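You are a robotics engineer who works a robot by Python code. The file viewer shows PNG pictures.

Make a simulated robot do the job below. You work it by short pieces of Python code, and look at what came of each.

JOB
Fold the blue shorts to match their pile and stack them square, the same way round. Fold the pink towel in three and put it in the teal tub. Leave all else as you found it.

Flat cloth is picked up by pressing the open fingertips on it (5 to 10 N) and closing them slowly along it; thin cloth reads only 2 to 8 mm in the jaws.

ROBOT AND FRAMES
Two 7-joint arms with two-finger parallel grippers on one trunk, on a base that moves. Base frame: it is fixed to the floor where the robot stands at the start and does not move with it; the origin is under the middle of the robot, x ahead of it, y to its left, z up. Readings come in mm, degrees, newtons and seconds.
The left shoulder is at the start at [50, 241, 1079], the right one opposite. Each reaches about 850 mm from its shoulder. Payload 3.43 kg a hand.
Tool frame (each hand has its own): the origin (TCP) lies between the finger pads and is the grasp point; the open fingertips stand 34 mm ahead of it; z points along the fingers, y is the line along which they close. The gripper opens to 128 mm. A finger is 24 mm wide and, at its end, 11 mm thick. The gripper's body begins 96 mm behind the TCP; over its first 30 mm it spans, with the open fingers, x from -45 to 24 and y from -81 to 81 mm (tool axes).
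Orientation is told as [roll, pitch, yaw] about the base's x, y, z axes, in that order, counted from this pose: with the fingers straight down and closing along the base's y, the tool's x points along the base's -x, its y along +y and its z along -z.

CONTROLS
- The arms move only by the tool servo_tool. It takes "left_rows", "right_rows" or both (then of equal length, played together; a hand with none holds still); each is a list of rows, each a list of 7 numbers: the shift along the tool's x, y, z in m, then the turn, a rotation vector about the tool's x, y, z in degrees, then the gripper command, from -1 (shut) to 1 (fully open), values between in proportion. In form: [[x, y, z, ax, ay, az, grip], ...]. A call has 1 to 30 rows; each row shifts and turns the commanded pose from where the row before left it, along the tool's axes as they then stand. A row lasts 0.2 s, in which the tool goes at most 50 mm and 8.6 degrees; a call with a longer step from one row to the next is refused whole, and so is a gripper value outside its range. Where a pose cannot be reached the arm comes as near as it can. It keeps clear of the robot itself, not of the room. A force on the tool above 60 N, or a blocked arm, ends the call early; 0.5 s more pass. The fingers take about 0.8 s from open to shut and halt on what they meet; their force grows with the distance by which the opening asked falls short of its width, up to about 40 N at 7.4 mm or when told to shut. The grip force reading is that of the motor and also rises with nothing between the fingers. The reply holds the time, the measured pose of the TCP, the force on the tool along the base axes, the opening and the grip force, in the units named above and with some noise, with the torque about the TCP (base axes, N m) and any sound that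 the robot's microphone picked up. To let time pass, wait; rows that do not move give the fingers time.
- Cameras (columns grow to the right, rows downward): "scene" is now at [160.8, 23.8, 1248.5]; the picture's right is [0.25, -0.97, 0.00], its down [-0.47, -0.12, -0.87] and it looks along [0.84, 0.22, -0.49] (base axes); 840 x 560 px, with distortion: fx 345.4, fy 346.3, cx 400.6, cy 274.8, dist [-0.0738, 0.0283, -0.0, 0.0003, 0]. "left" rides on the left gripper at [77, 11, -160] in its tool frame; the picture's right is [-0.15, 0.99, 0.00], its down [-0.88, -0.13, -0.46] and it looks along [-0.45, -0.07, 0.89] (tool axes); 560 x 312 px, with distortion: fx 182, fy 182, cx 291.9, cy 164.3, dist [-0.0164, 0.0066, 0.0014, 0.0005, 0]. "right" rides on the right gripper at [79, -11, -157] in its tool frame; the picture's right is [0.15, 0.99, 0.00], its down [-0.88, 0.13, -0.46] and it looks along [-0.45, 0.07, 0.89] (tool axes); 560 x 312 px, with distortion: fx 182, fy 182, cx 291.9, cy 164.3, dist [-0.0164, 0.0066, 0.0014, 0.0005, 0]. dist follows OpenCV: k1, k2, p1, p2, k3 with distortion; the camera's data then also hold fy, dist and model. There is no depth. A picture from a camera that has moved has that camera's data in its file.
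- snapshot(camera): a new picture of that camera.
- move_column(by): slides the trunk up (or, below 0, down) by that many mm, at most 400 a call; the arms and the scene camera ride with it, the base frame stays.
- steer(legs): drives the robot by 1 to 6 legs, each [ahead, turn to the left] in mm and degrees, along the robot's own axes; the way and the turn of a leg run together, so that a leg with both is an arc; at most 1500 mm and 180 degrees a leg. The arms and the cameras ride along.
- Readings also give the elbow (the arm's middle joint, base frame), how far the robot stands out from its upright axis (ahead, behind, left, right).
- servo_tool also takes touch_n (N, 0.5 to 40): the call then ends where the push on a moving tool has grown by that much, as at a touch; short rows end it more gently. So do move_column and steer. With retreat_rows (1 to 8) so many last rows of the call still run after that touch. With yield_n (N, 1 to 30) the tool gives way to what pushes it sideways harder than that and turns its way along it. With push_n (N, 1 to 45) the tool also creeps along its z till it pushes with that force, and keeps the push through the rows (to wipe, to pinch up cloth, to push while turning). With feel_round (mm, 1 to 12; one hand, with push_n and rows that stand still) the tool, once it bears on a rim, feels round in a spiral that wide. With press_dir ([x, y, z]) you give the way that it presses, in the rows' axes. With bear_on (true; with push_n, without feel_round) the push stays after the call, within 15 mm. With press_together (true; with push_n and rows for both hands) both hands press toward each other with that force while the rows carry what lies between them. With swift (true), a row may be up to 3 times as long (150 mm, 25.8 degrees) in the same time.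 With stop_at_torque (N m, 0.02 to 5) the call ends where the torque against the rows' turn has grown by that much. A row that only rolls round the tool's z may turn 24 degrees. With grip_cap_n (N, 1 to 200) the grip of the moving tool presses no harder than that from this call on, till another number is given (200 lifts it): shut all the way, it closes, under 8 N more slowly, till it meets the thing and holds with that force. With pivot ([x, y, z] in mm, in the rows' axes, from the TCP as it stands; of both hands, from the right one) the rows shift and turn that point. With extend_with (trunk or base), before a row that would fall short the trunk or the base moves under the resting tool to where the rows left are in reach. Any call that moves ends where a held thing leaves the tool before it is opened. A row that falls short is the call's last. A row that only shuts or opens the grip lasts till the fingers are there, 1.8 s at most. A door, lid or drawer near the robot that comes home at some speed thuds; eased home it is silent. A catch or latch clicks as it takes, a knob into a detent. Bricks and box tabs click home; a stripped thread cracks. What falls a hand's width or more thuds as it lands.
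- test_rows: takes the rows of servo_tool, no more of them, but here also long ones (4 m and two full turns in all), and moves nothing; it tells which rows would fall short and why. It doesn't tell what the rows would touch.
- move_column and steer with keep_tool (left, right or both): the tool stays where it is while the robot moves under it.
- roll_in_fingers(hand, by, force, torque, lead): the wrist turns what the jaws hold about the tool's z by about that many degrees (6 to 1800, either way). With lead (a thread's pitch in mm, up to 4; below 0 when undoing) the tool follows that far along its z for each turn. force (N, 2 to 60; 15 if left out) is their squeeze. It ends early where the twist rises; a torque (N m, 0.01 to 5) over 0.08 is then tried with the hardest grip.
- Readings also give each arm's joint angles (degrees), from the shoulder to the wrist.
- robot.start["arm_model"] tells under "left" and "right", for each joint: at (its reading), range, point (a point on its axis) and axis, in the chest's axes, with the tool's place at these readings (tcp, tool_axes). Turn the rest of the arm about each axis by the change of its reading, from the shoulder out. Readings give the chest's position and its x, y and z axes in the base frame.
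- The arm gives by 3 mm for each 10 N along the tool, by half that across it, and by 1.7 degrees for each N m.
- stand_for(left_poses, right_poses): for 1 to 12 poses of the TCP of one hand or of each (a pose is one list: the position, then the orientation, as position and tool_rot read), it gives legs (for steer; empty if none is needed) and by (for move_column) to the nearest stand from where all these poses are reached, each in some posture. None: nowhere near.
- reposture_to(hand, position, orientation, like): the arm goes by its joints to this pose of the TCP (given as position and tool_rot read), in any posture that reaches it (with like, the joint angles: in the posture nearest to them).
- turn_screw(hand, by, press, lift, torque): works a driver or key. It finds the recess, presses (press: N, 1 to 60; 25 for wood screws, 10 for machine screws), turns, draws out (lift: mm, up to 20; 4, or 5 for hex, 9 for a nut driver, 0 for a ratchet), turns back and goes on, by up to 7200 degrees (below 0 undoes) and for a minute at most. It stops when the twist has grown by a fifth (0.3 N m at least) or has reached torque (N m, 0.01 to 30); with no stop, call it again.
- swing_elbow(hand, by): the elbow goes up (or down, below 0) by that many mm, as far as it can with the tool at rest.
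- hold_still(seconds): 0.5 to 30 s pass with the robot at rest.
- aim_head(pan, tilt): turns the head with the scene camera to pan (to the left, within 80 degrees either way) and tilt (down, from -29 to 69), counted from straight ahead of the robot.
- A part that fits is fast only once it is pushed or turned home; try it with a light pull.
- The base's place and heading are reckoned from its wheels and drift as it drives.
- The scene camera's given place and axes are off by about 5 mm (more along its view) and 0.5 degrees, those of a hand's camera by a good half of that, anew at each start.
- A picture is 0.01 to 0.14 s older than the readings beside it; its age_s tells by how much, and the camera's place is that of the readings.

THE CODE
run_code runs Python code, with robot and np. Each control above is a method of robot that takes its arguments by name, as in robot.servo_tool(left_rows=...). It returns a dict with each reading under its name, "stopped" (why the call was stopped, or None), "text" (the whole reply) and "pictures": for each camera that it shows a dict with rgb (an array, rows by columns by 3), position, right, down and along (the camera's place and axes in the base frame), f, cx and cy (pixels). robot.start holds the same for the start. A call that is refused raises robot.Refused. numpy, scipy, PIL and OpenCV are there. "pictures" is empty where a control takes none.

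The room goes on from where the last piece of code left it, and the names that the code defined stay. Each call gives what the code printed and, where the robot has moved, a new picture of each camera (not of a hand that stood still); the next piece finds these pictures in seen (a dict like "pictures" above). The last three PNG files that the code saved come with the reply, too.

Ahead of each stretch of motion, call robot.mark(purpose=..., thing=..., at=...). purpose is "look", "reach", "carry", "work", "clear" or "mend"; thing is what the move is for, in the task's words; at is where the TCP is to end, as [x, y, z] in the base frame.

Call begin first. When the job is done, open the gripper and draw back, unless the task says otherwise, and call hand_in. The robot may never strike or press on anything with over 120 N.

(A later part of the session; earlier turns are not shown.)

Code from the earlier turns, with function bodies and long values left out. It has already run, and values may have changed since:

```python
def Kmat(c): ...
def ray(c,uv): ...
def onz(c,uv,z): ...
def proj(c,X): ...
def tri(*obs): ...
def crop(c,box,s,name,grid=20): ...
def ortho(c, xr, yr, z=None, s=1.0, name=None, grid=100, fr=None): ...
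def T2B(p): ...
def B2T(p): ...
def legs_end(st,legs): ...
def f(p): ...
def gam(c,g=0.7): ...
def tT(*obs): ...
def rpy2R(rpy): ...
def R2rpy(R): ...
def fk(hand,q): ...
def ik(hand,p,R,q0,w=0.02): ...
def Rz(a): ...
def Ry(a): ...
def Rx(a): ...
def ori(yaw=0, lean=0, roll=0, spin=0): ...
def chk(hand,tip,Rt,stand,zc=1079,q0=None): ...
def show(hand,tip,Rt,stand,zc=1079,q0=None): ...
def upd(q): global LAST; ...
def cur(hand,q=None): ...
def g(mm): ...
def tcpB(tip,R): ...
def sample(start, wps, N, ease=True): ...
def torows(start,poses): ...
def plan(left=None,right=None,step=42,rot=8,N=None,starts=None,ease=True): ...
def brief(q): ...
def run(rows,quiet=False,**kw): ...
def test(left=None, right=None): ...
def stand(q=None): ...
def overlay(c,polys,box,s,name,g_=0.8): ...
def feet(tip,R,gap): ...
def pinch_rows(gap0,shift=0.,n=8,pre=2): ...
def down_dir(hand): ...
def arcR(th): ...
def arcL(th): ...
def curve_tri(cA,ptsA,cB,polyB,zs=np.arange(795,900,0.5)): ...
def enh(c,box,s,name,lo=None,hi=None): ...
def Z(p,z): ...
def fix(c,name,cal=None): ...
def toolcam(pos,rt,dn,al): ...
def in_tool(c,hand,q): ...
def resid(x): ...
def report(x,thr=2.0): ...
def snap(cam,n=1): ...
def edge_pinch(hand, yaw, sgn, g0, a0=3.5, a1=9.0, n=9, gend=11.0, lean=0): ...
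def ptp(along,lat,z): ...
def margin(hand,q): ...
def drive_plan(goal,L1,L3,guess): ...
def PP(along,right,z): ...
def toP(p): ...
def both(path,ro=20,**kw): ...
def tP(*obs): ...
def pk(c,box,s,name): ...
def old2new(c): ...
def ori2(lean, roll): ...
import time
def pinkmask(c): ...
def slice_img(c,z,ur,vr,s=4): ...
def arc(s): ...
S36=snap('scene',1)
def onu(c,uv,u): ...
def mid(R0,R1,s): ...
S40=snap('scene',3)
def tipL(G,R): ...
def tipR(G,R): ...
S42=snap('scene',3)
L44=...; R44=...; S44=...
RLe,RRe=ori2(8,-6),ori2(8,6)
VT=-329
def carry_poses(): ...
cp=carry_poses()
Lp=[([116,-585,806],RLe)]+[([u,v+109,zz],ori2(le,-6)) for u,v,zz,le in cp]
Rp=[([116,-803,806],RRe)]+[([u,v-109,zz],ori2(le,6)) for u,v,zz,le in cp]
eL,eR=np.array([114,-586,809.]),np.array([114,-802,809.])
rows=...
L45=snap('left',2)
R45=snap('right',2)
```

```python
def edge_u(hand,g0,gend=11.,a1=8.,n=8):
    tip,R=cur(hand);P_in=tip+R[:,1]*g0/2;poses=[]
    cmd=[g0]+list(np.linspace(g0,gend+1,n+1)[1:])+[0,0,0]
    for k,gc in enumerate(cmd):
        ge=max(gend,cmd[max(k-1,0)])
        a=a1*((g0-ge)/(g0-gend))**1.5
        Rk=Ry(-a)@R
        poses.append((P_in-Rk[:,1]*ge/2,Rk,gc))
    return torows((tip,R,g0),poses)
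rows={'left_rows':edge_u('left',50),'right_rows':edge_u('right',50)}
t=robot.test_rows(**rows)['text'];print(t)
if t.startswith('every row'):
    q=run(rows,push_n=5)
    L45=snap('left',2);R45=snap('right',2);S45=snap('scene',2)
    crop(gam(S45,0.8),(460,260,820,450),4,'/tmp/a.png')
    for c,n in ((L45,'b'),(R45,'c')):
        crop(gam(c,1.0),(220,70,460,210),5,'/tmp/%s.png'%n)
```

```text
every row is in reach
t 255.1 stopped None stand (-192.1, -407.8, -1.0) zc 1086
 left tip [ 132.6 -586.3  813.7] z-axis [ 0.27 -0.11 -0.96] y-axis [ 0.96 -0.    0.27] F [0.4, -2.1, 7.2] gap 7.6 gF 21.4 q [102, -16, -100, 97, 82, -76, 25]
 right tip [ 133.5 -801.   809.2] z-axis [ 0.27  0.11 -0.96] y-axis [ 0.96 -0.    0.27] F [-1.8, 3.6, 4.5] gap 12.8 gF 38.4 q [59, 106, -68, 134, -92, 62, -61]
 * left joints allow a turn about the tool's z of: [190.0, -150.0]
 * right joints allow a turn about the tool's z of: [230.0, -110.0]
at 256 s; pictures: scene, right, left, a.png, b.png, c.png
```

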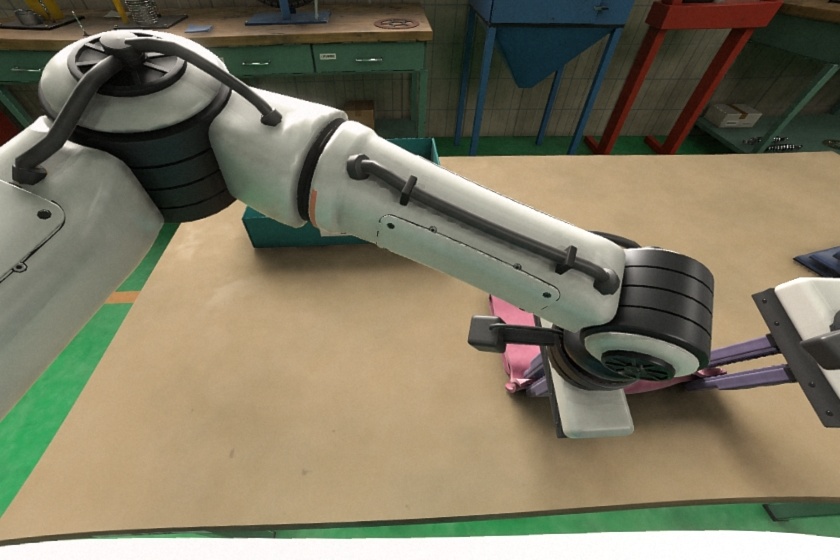

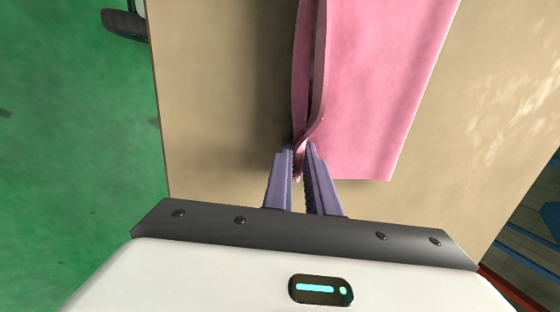

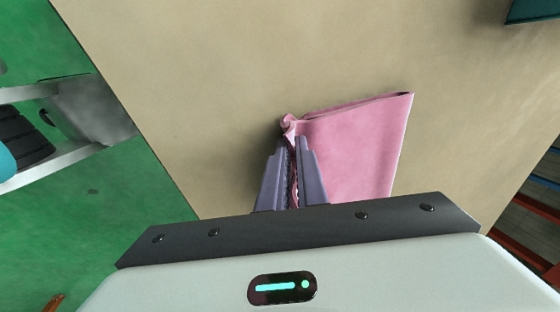

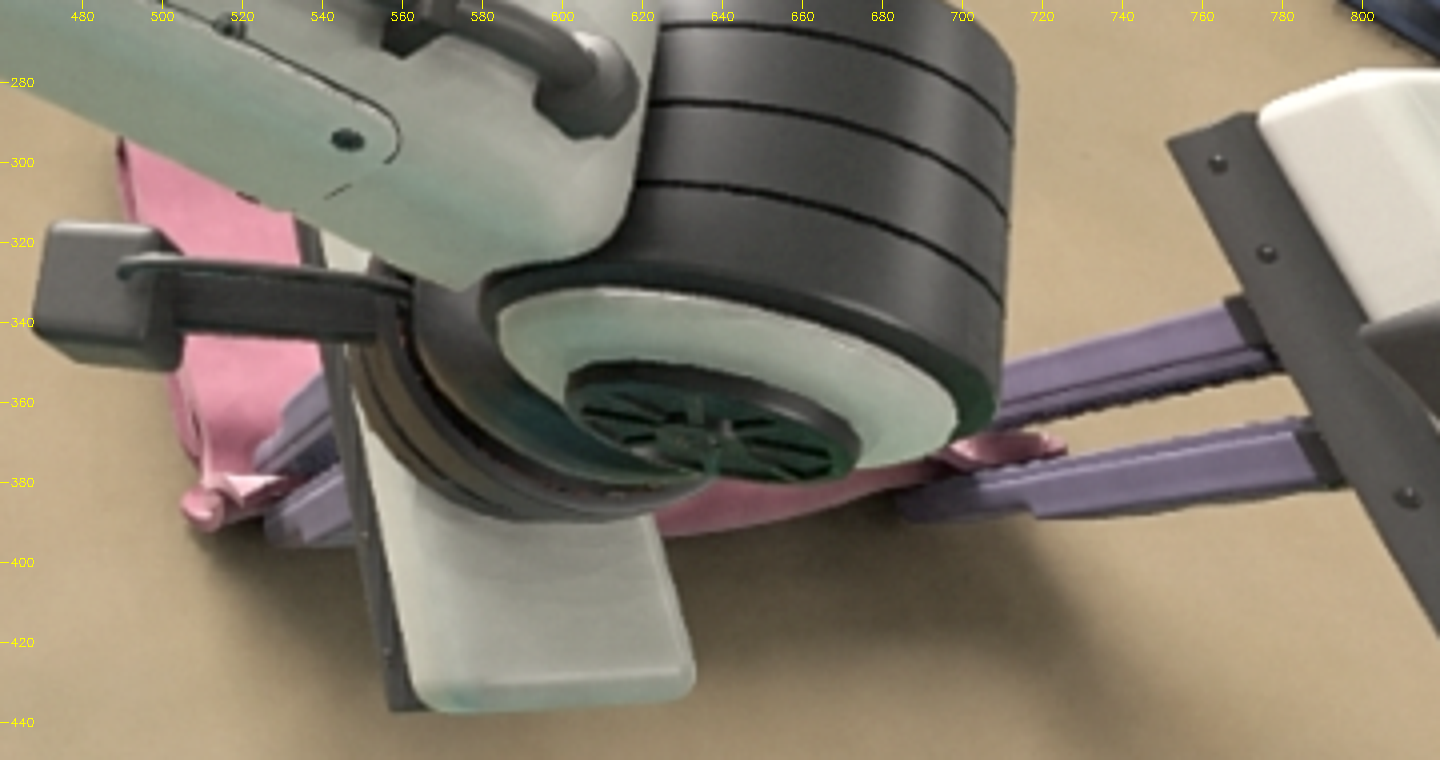

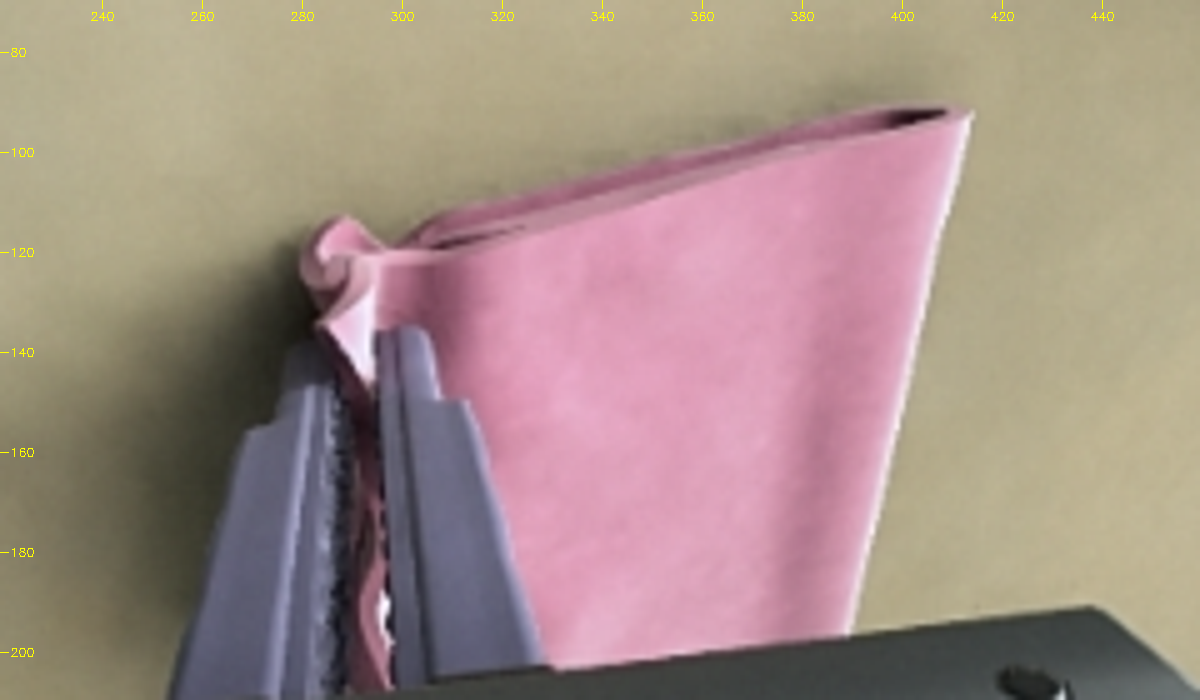

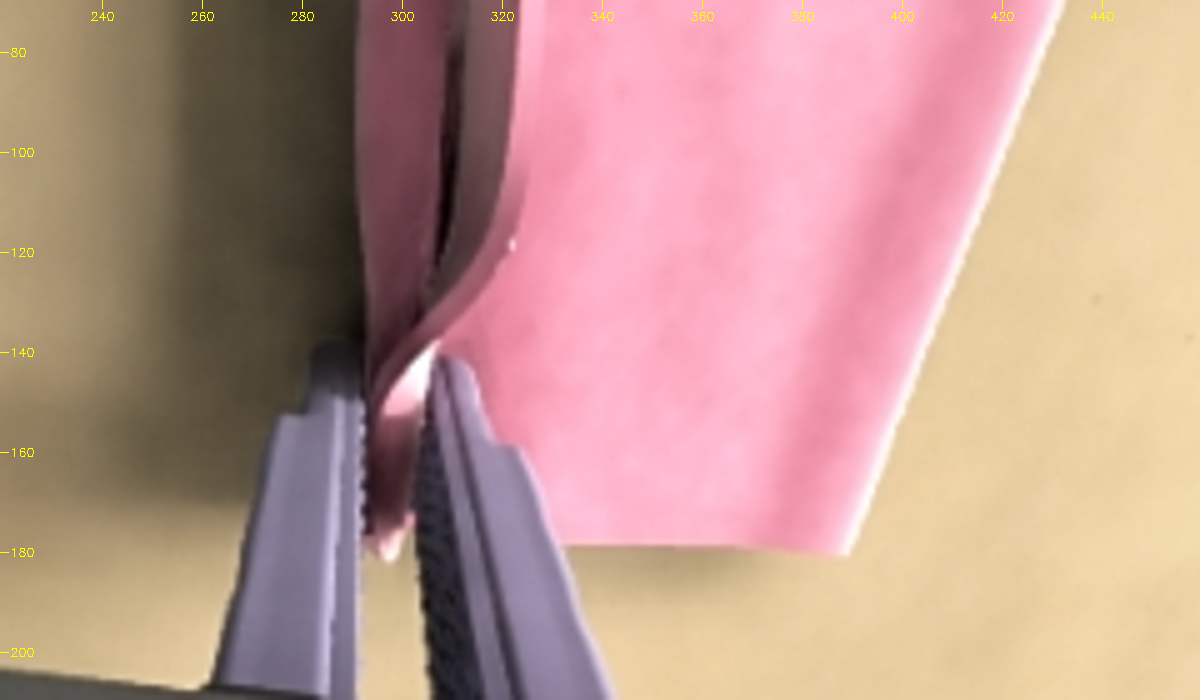

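```python
L45=snap('left',10);S45=snap('scene',8)
crop(gam(L45,0.7),(260,100,330,170),16,'/tmp/b.png',grid=10)
crop(gam(S45,0.7),(490,350,560,410),16,'/tmp/a.png',grid=10)
q=upd(robot.hold_still(seconds=0.5));brief(q)
```

```text
t 256.1 stopped None stand (-192.1, -407.8, -1.0) zc 1086
 left tip [ 132.6 -586.3  813.8] z-axis [ 0.27 -0.11 -0.96] y-axis [0.96 0.   0.27] F [0.4, -2.0, 7.4] gap 7.6 gF 21.4 q [102, -16, -100, 97, 82, -76, 25]
 right tip [ 133.6 -801.1  809.3] z-axis [ 0.27  0.11 -0.96] y-axis [ 0.96 -0.    0.27] F [-1.4, 3.5, 4.0] gap 12.8 gF 38.2 q [59, 106, -68, 134, -92, 62, -61]
at 256 s; pictures: scene, b.png, a.png
```

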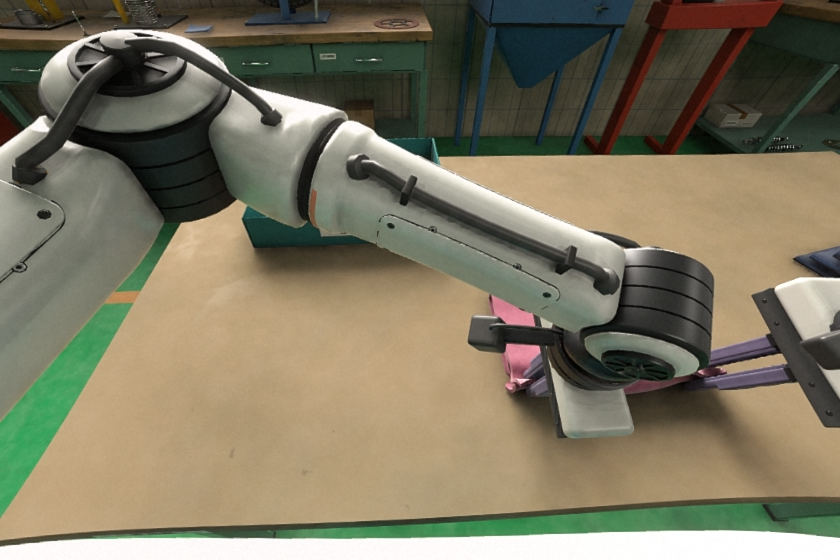

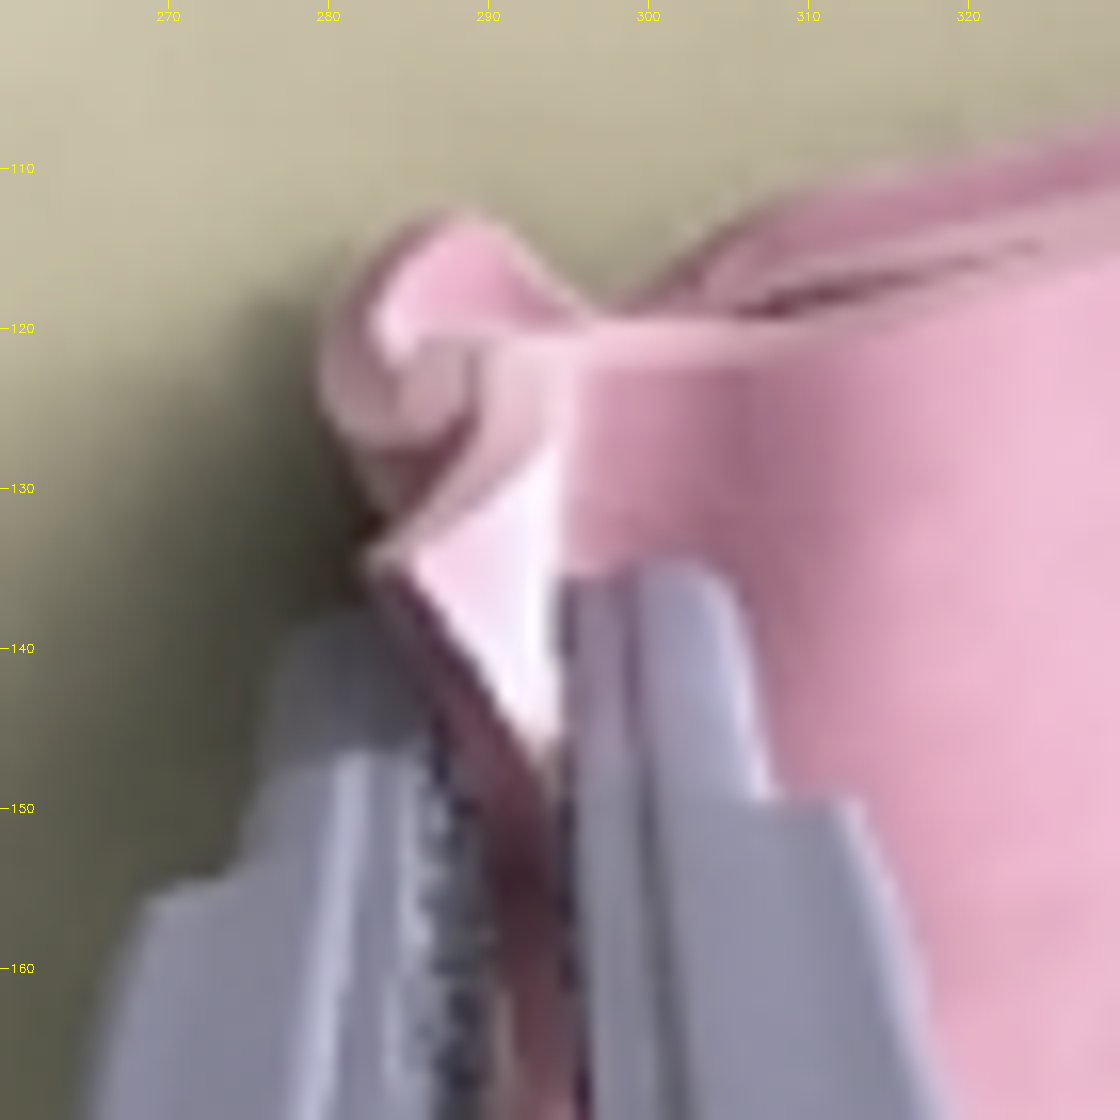

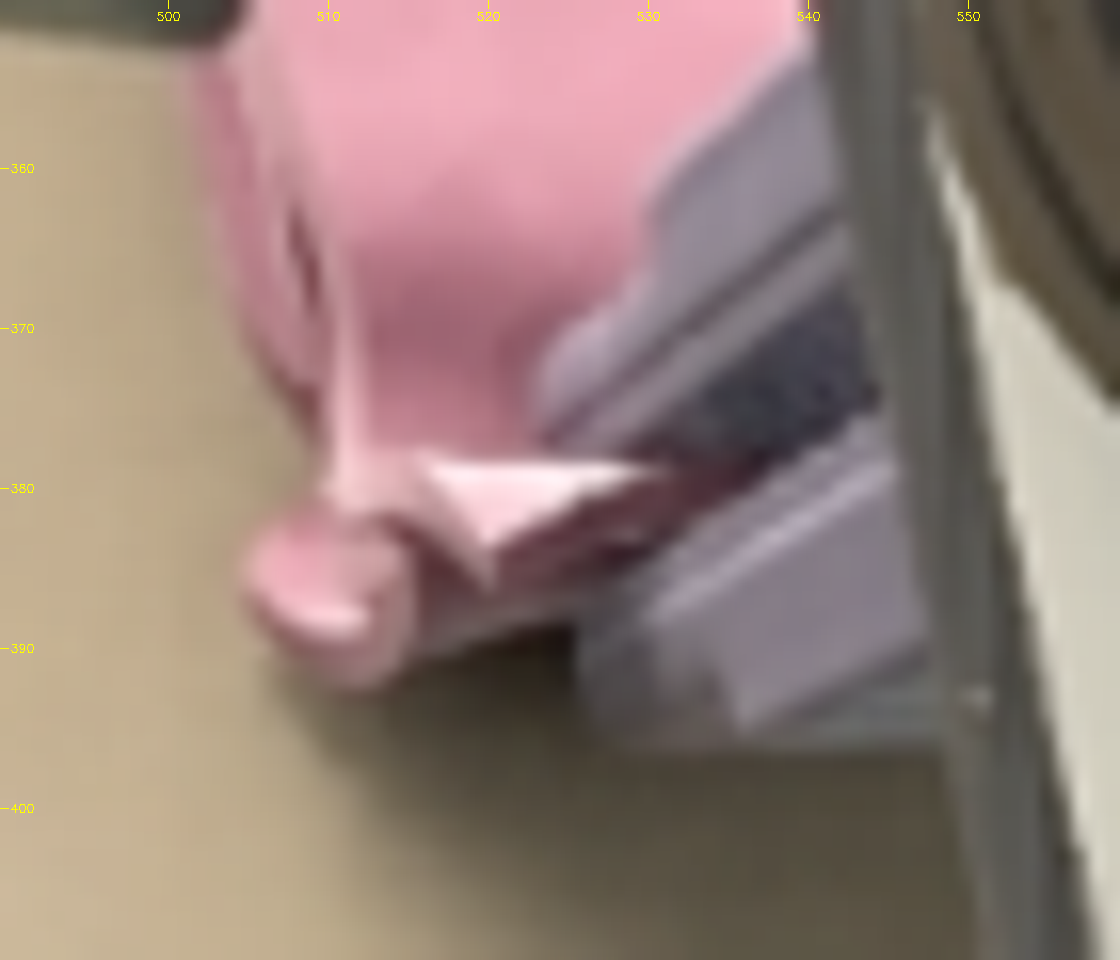

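```python
def both(path,half=108.5,roll=6):
    return ([(s,np.array([u,v+half,zz],float),ori2(le,-roll),0) for s,u,v,zz,le in path],
            [(s,np.array([u,v-half,zz],float),ori2(le,roll),0) for s,u,v,zz,le in path])
Lw,Rw=both([(0.45,141,-693.7,842,18),(1,168,-693.7,878,23)],half=108)
robot.mark(purpose="carry",thing="pink towel",at=[float(x) for x in tcpB(np.array([500,-217,824.]),ori2(25,-6))])
q=run(plan(left=Lw,right=Rw,step=18))
L46=snap('left',3);R46=snap('right',3);S46=snap('scene',3)
crop(gam(S46,0.8),(460,220,820,430),4,'/tmp/a.png')
for c,n in ((L46,'b'),(R46,'c')):
    crop(gam(c,1.0),(220,40,440,210),6,'/tmp/%s.png'%n)
```

```text
t 257.5 stopped None stand (-192.1, -407.8, -1.0) zc 1086
 left tip [ 168.7 -585.9  876.8] z-axis [ 0.39 -0.1  -0.92] y-axis [0.92 0.   0.39] F [1.0, -1.6, 2.2] gap 7.0 gF 19.8 q [108, -15, -95, 95, 83, -81, 22]
 right tip [ 168.  -802.1  877.6] z-axis [ 0.39  0.1  -0.92] y-axis [ 0.92 -0.    0.39] F [-1.0, 4.4, -0.7] gap 12.4 gF 37.6 q [64, 106, -59, 133, -87, 66, -62]
 * left joints allow a turn about the tool's z of: [190.0, -150.0]
 * right joints allow a turn about the tool's z of: [230.0, -110.0]
at 258 s; pictures: scene, right, left, a.png, b.png, c.png
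```

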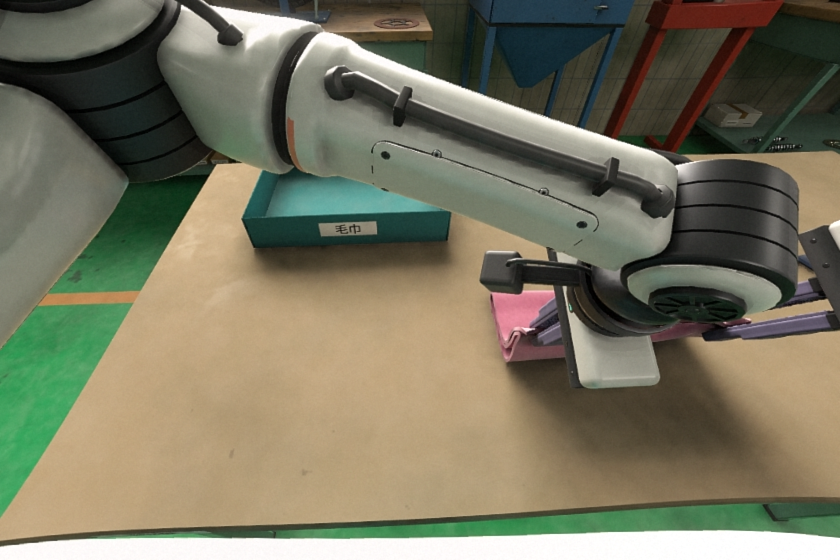

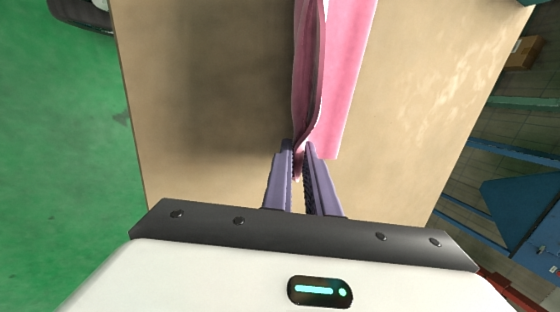

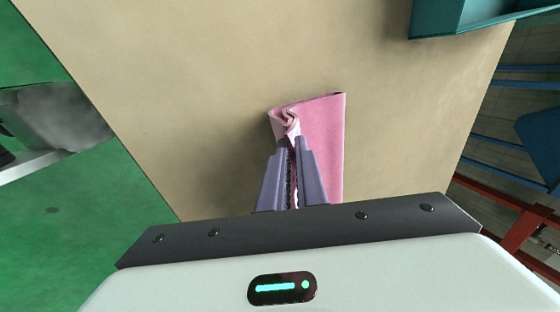

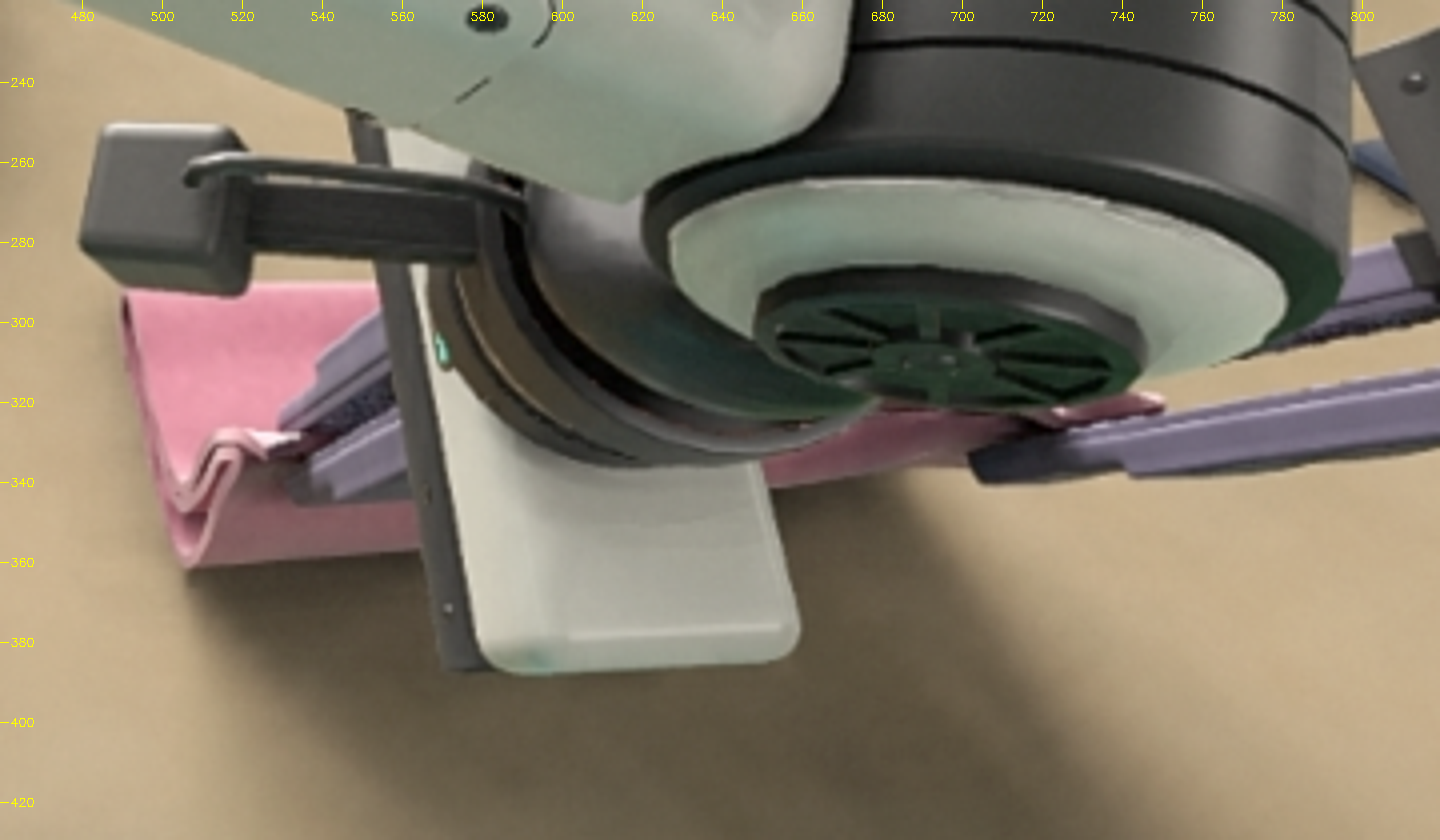

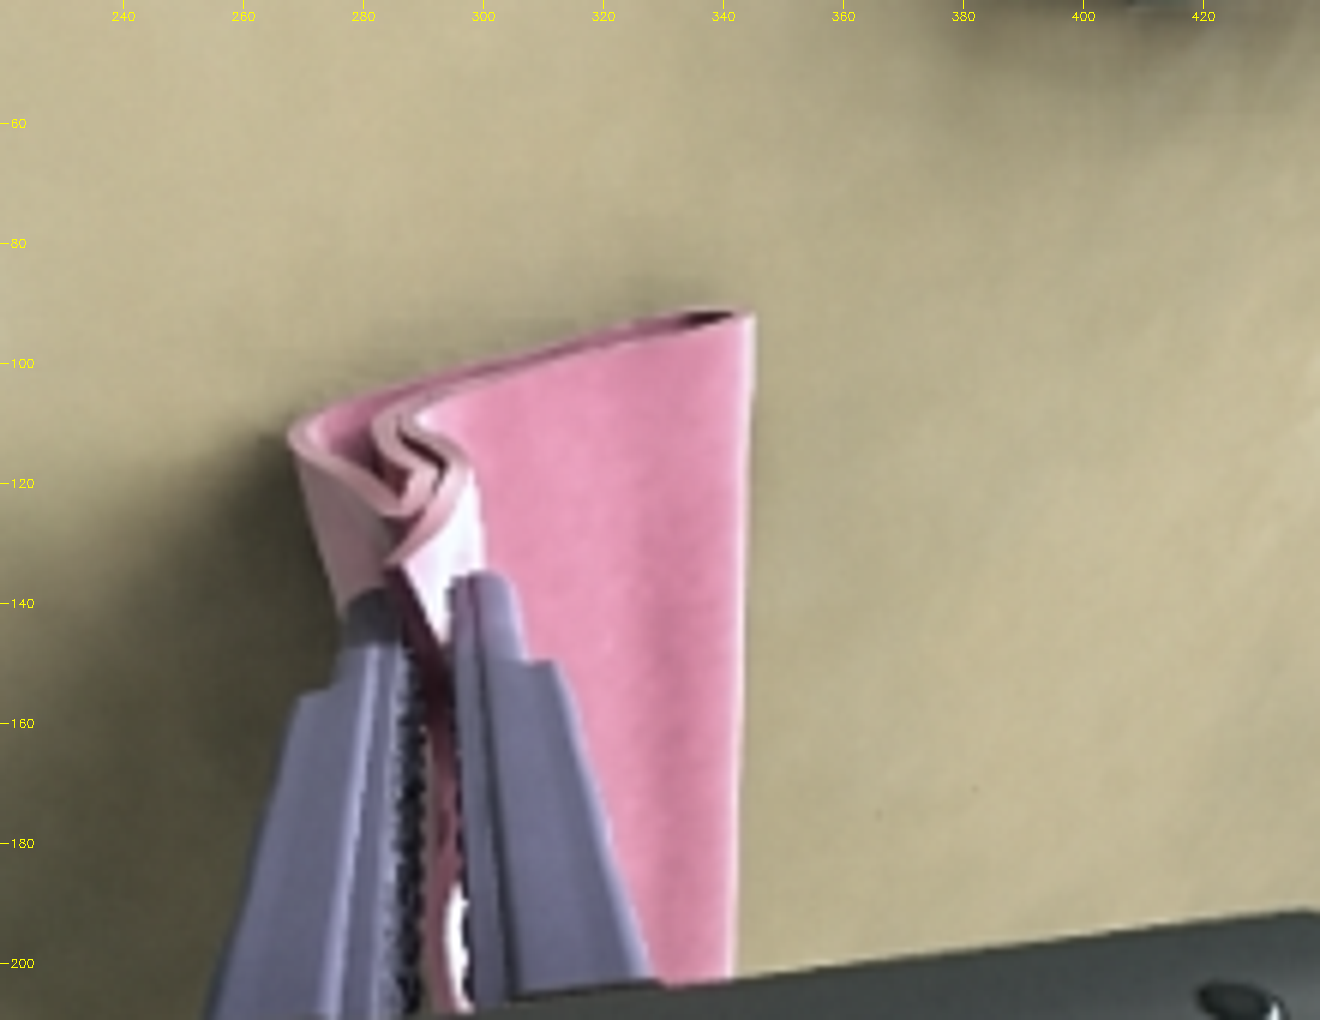

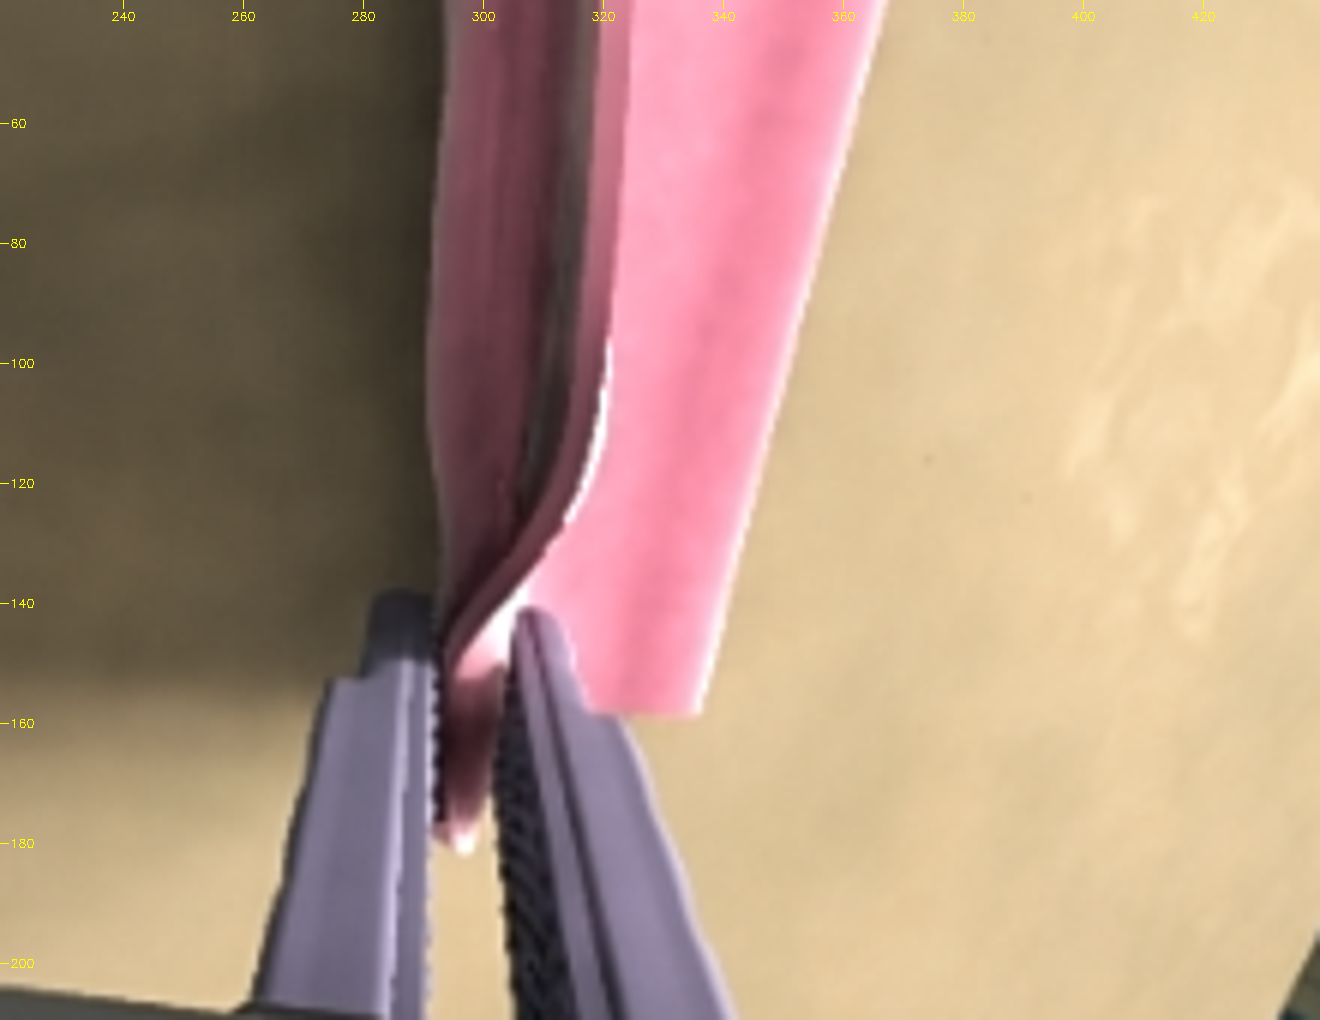

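```python
path=[(0.14,212,-691,962,30),(0.32,295,-640,1050,39),(0.56,430,-480,1078,50),(0.82,585,-335,1062,58),(1,618,-326,992,56)]
Lw,Rw=both(path,half=108)
rows=plan(left=Lw,right=Rw,step=38)
t=robot.test_rows(**{k:v[:30] for k,v in rows.items()})['text'];print(len(rows['left_rows']),t)
if t.startswith('every row'):
    q=run(rows)
    time.sleep(0.7)
    L47=snap('left',2);R47=snap('right',2);S47=snap('scene',2)
    crop(gam(S47,0.8),(200,40,520,260),4,'/tmp/a.png')
    for c,n in ((L47,'b'),(R47,'c')):
        crop(gam(c,0.9),(60,0,420,230),4,'/tmp/%s.png'%n)
```

```text
32 every row is in reach
t 264.8 stopped None stand (-192.1, -407.8, -1.0) zc 1085
 left tip [ 616.4 -216.8  992.2] z-axis [ 0.83 -0.1  -0.56] y-axis [0.56 0.   0.83] F [1.7, -3.5, 1.5] gap 6.8 gF 18.7 q [101, 30, -100, 65, 65, -43, -42]
 right tip [ 617.9 -433.8  994.9] z-axis [ 0.83  0.11 -0.55] y-axis [ 0.55 -0.    0.83] F [-2.1, 4.7, -0.1] gap 12.4 gF 37.5 q [87, 1, -68, 47, -141, 57, -45]
 * left joints allow a turn about the tool's z of: [130.0, -280.0]
 * right joints allow a turn about the tool's z of: [230.0, -140.0]
at 265 s; pictures: scene, right, left, a.png, b.png, c.png
```

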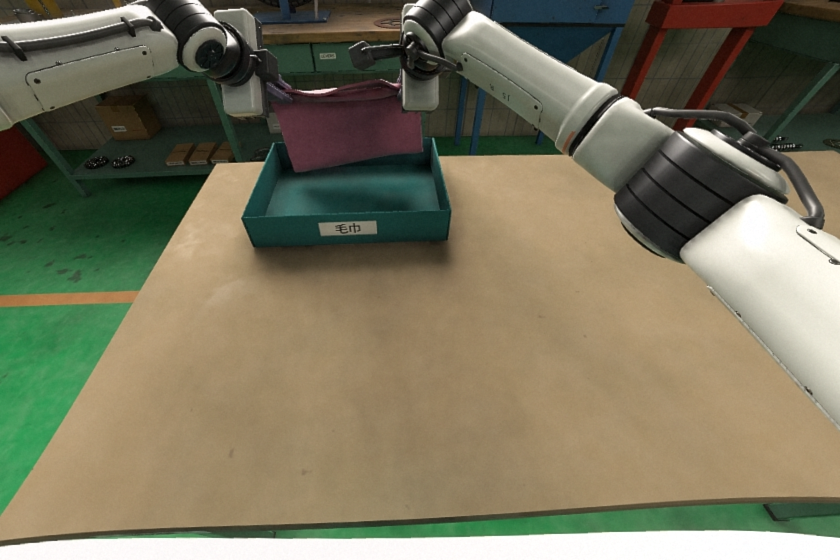

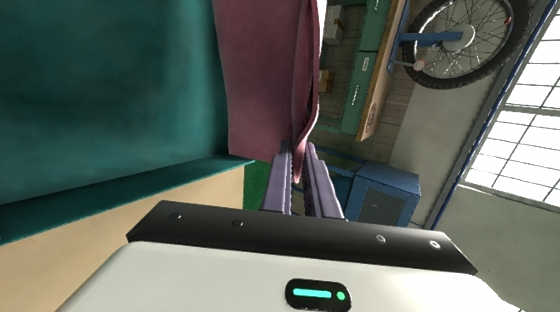

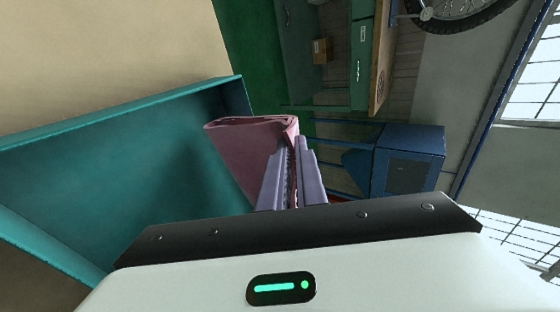

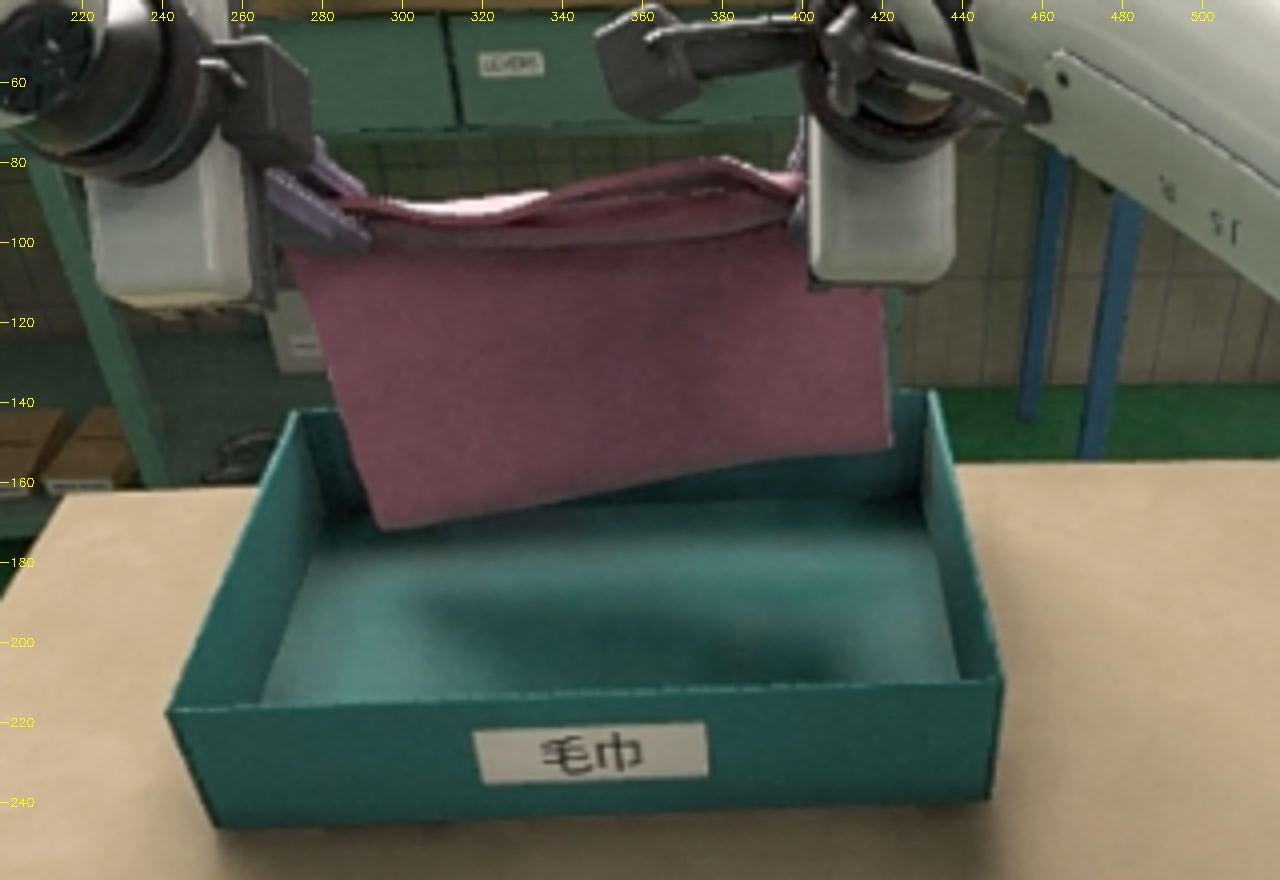

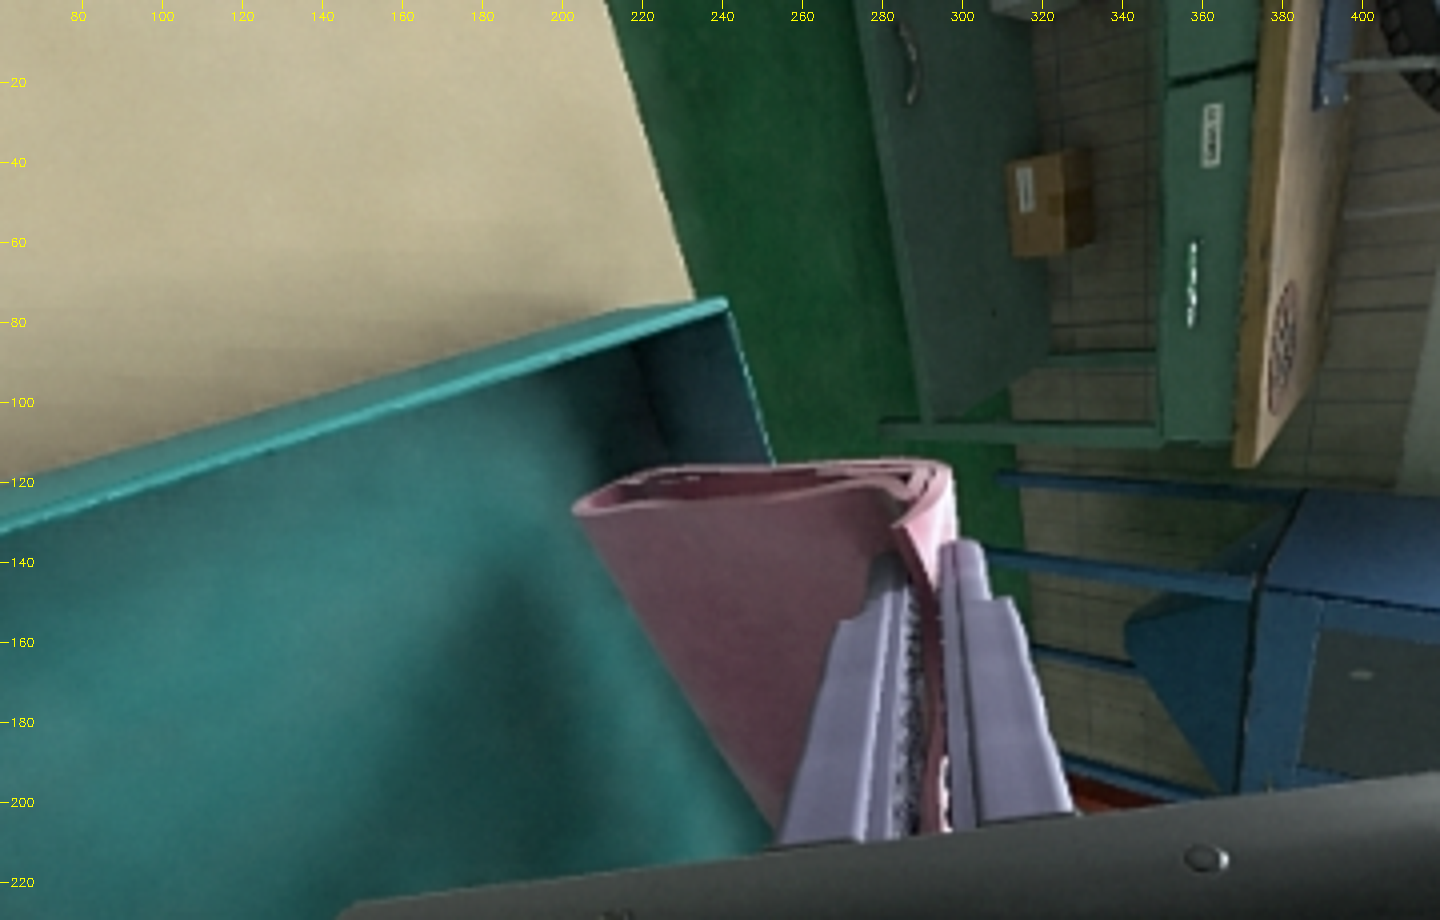

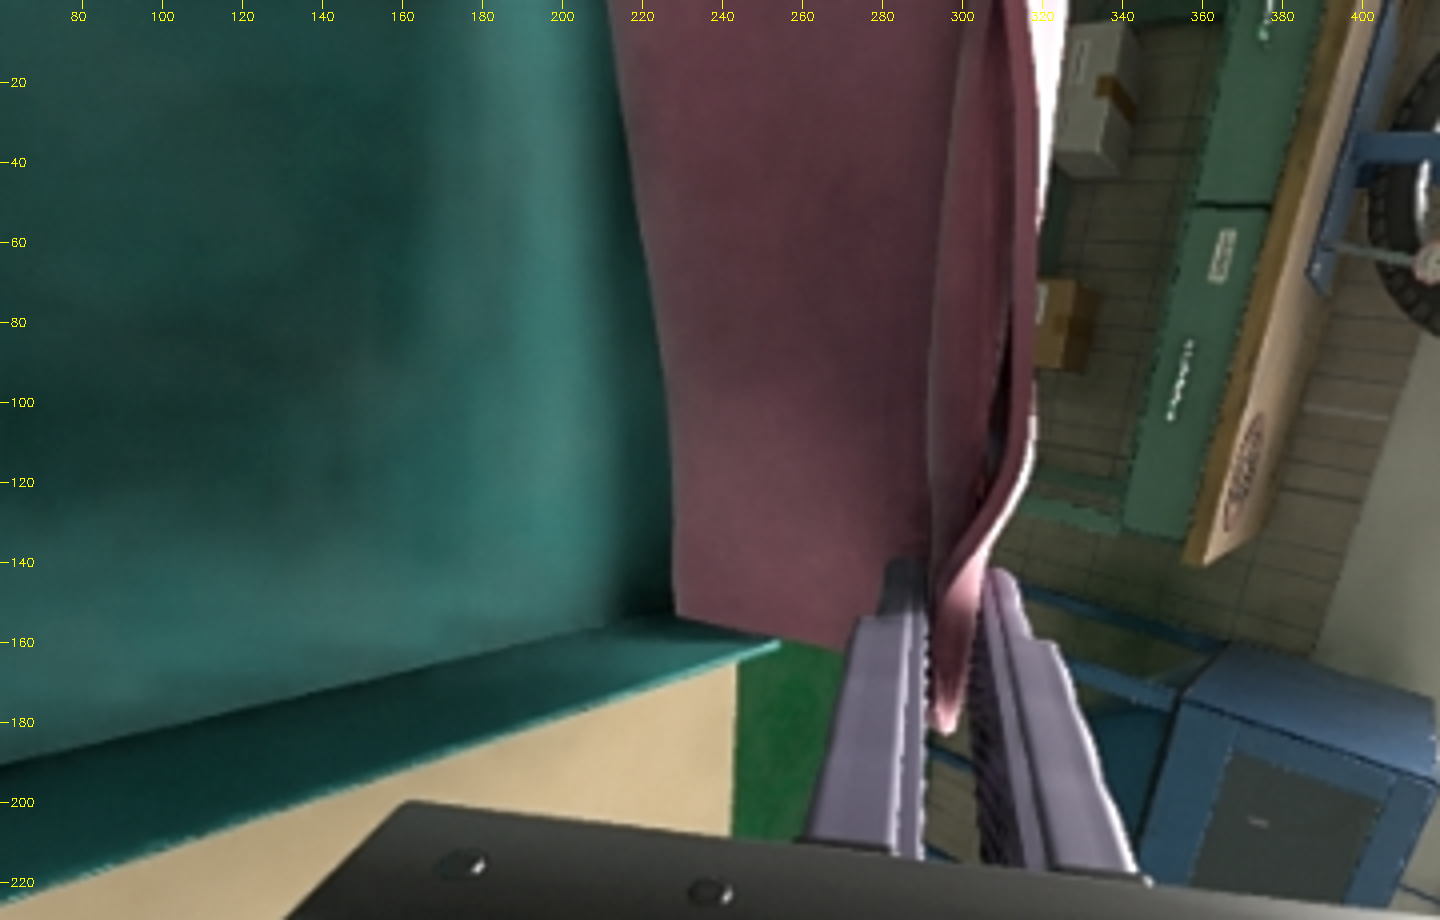

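```python
L47=snap('left',1);S47=snap('scene',1);R47=snap('right',1)
print(tT((S47,(295,172)),(L47,(203,127))),tT((S47,(422,151)),(R47,(228.5,153))))
crop(gam(S47,0.7),(260,70,440,190),7,'/tmp/a.png',grid=10)
crop(gam(L47,0.7),(190,95,320,160),10,'/tmp/b.png',grid=10)
crop(gam(R47,0.7),(190,100,330,200),9,'/tmp/c.png',grid=10)
```

```text
(array([ 604., -202.,  841.]), [1.0, 1.0]) (array([ 629., -474.,  869.]), [1.6, 1.6])
at 265 s; pictures: a.png, b.png, c.png
```

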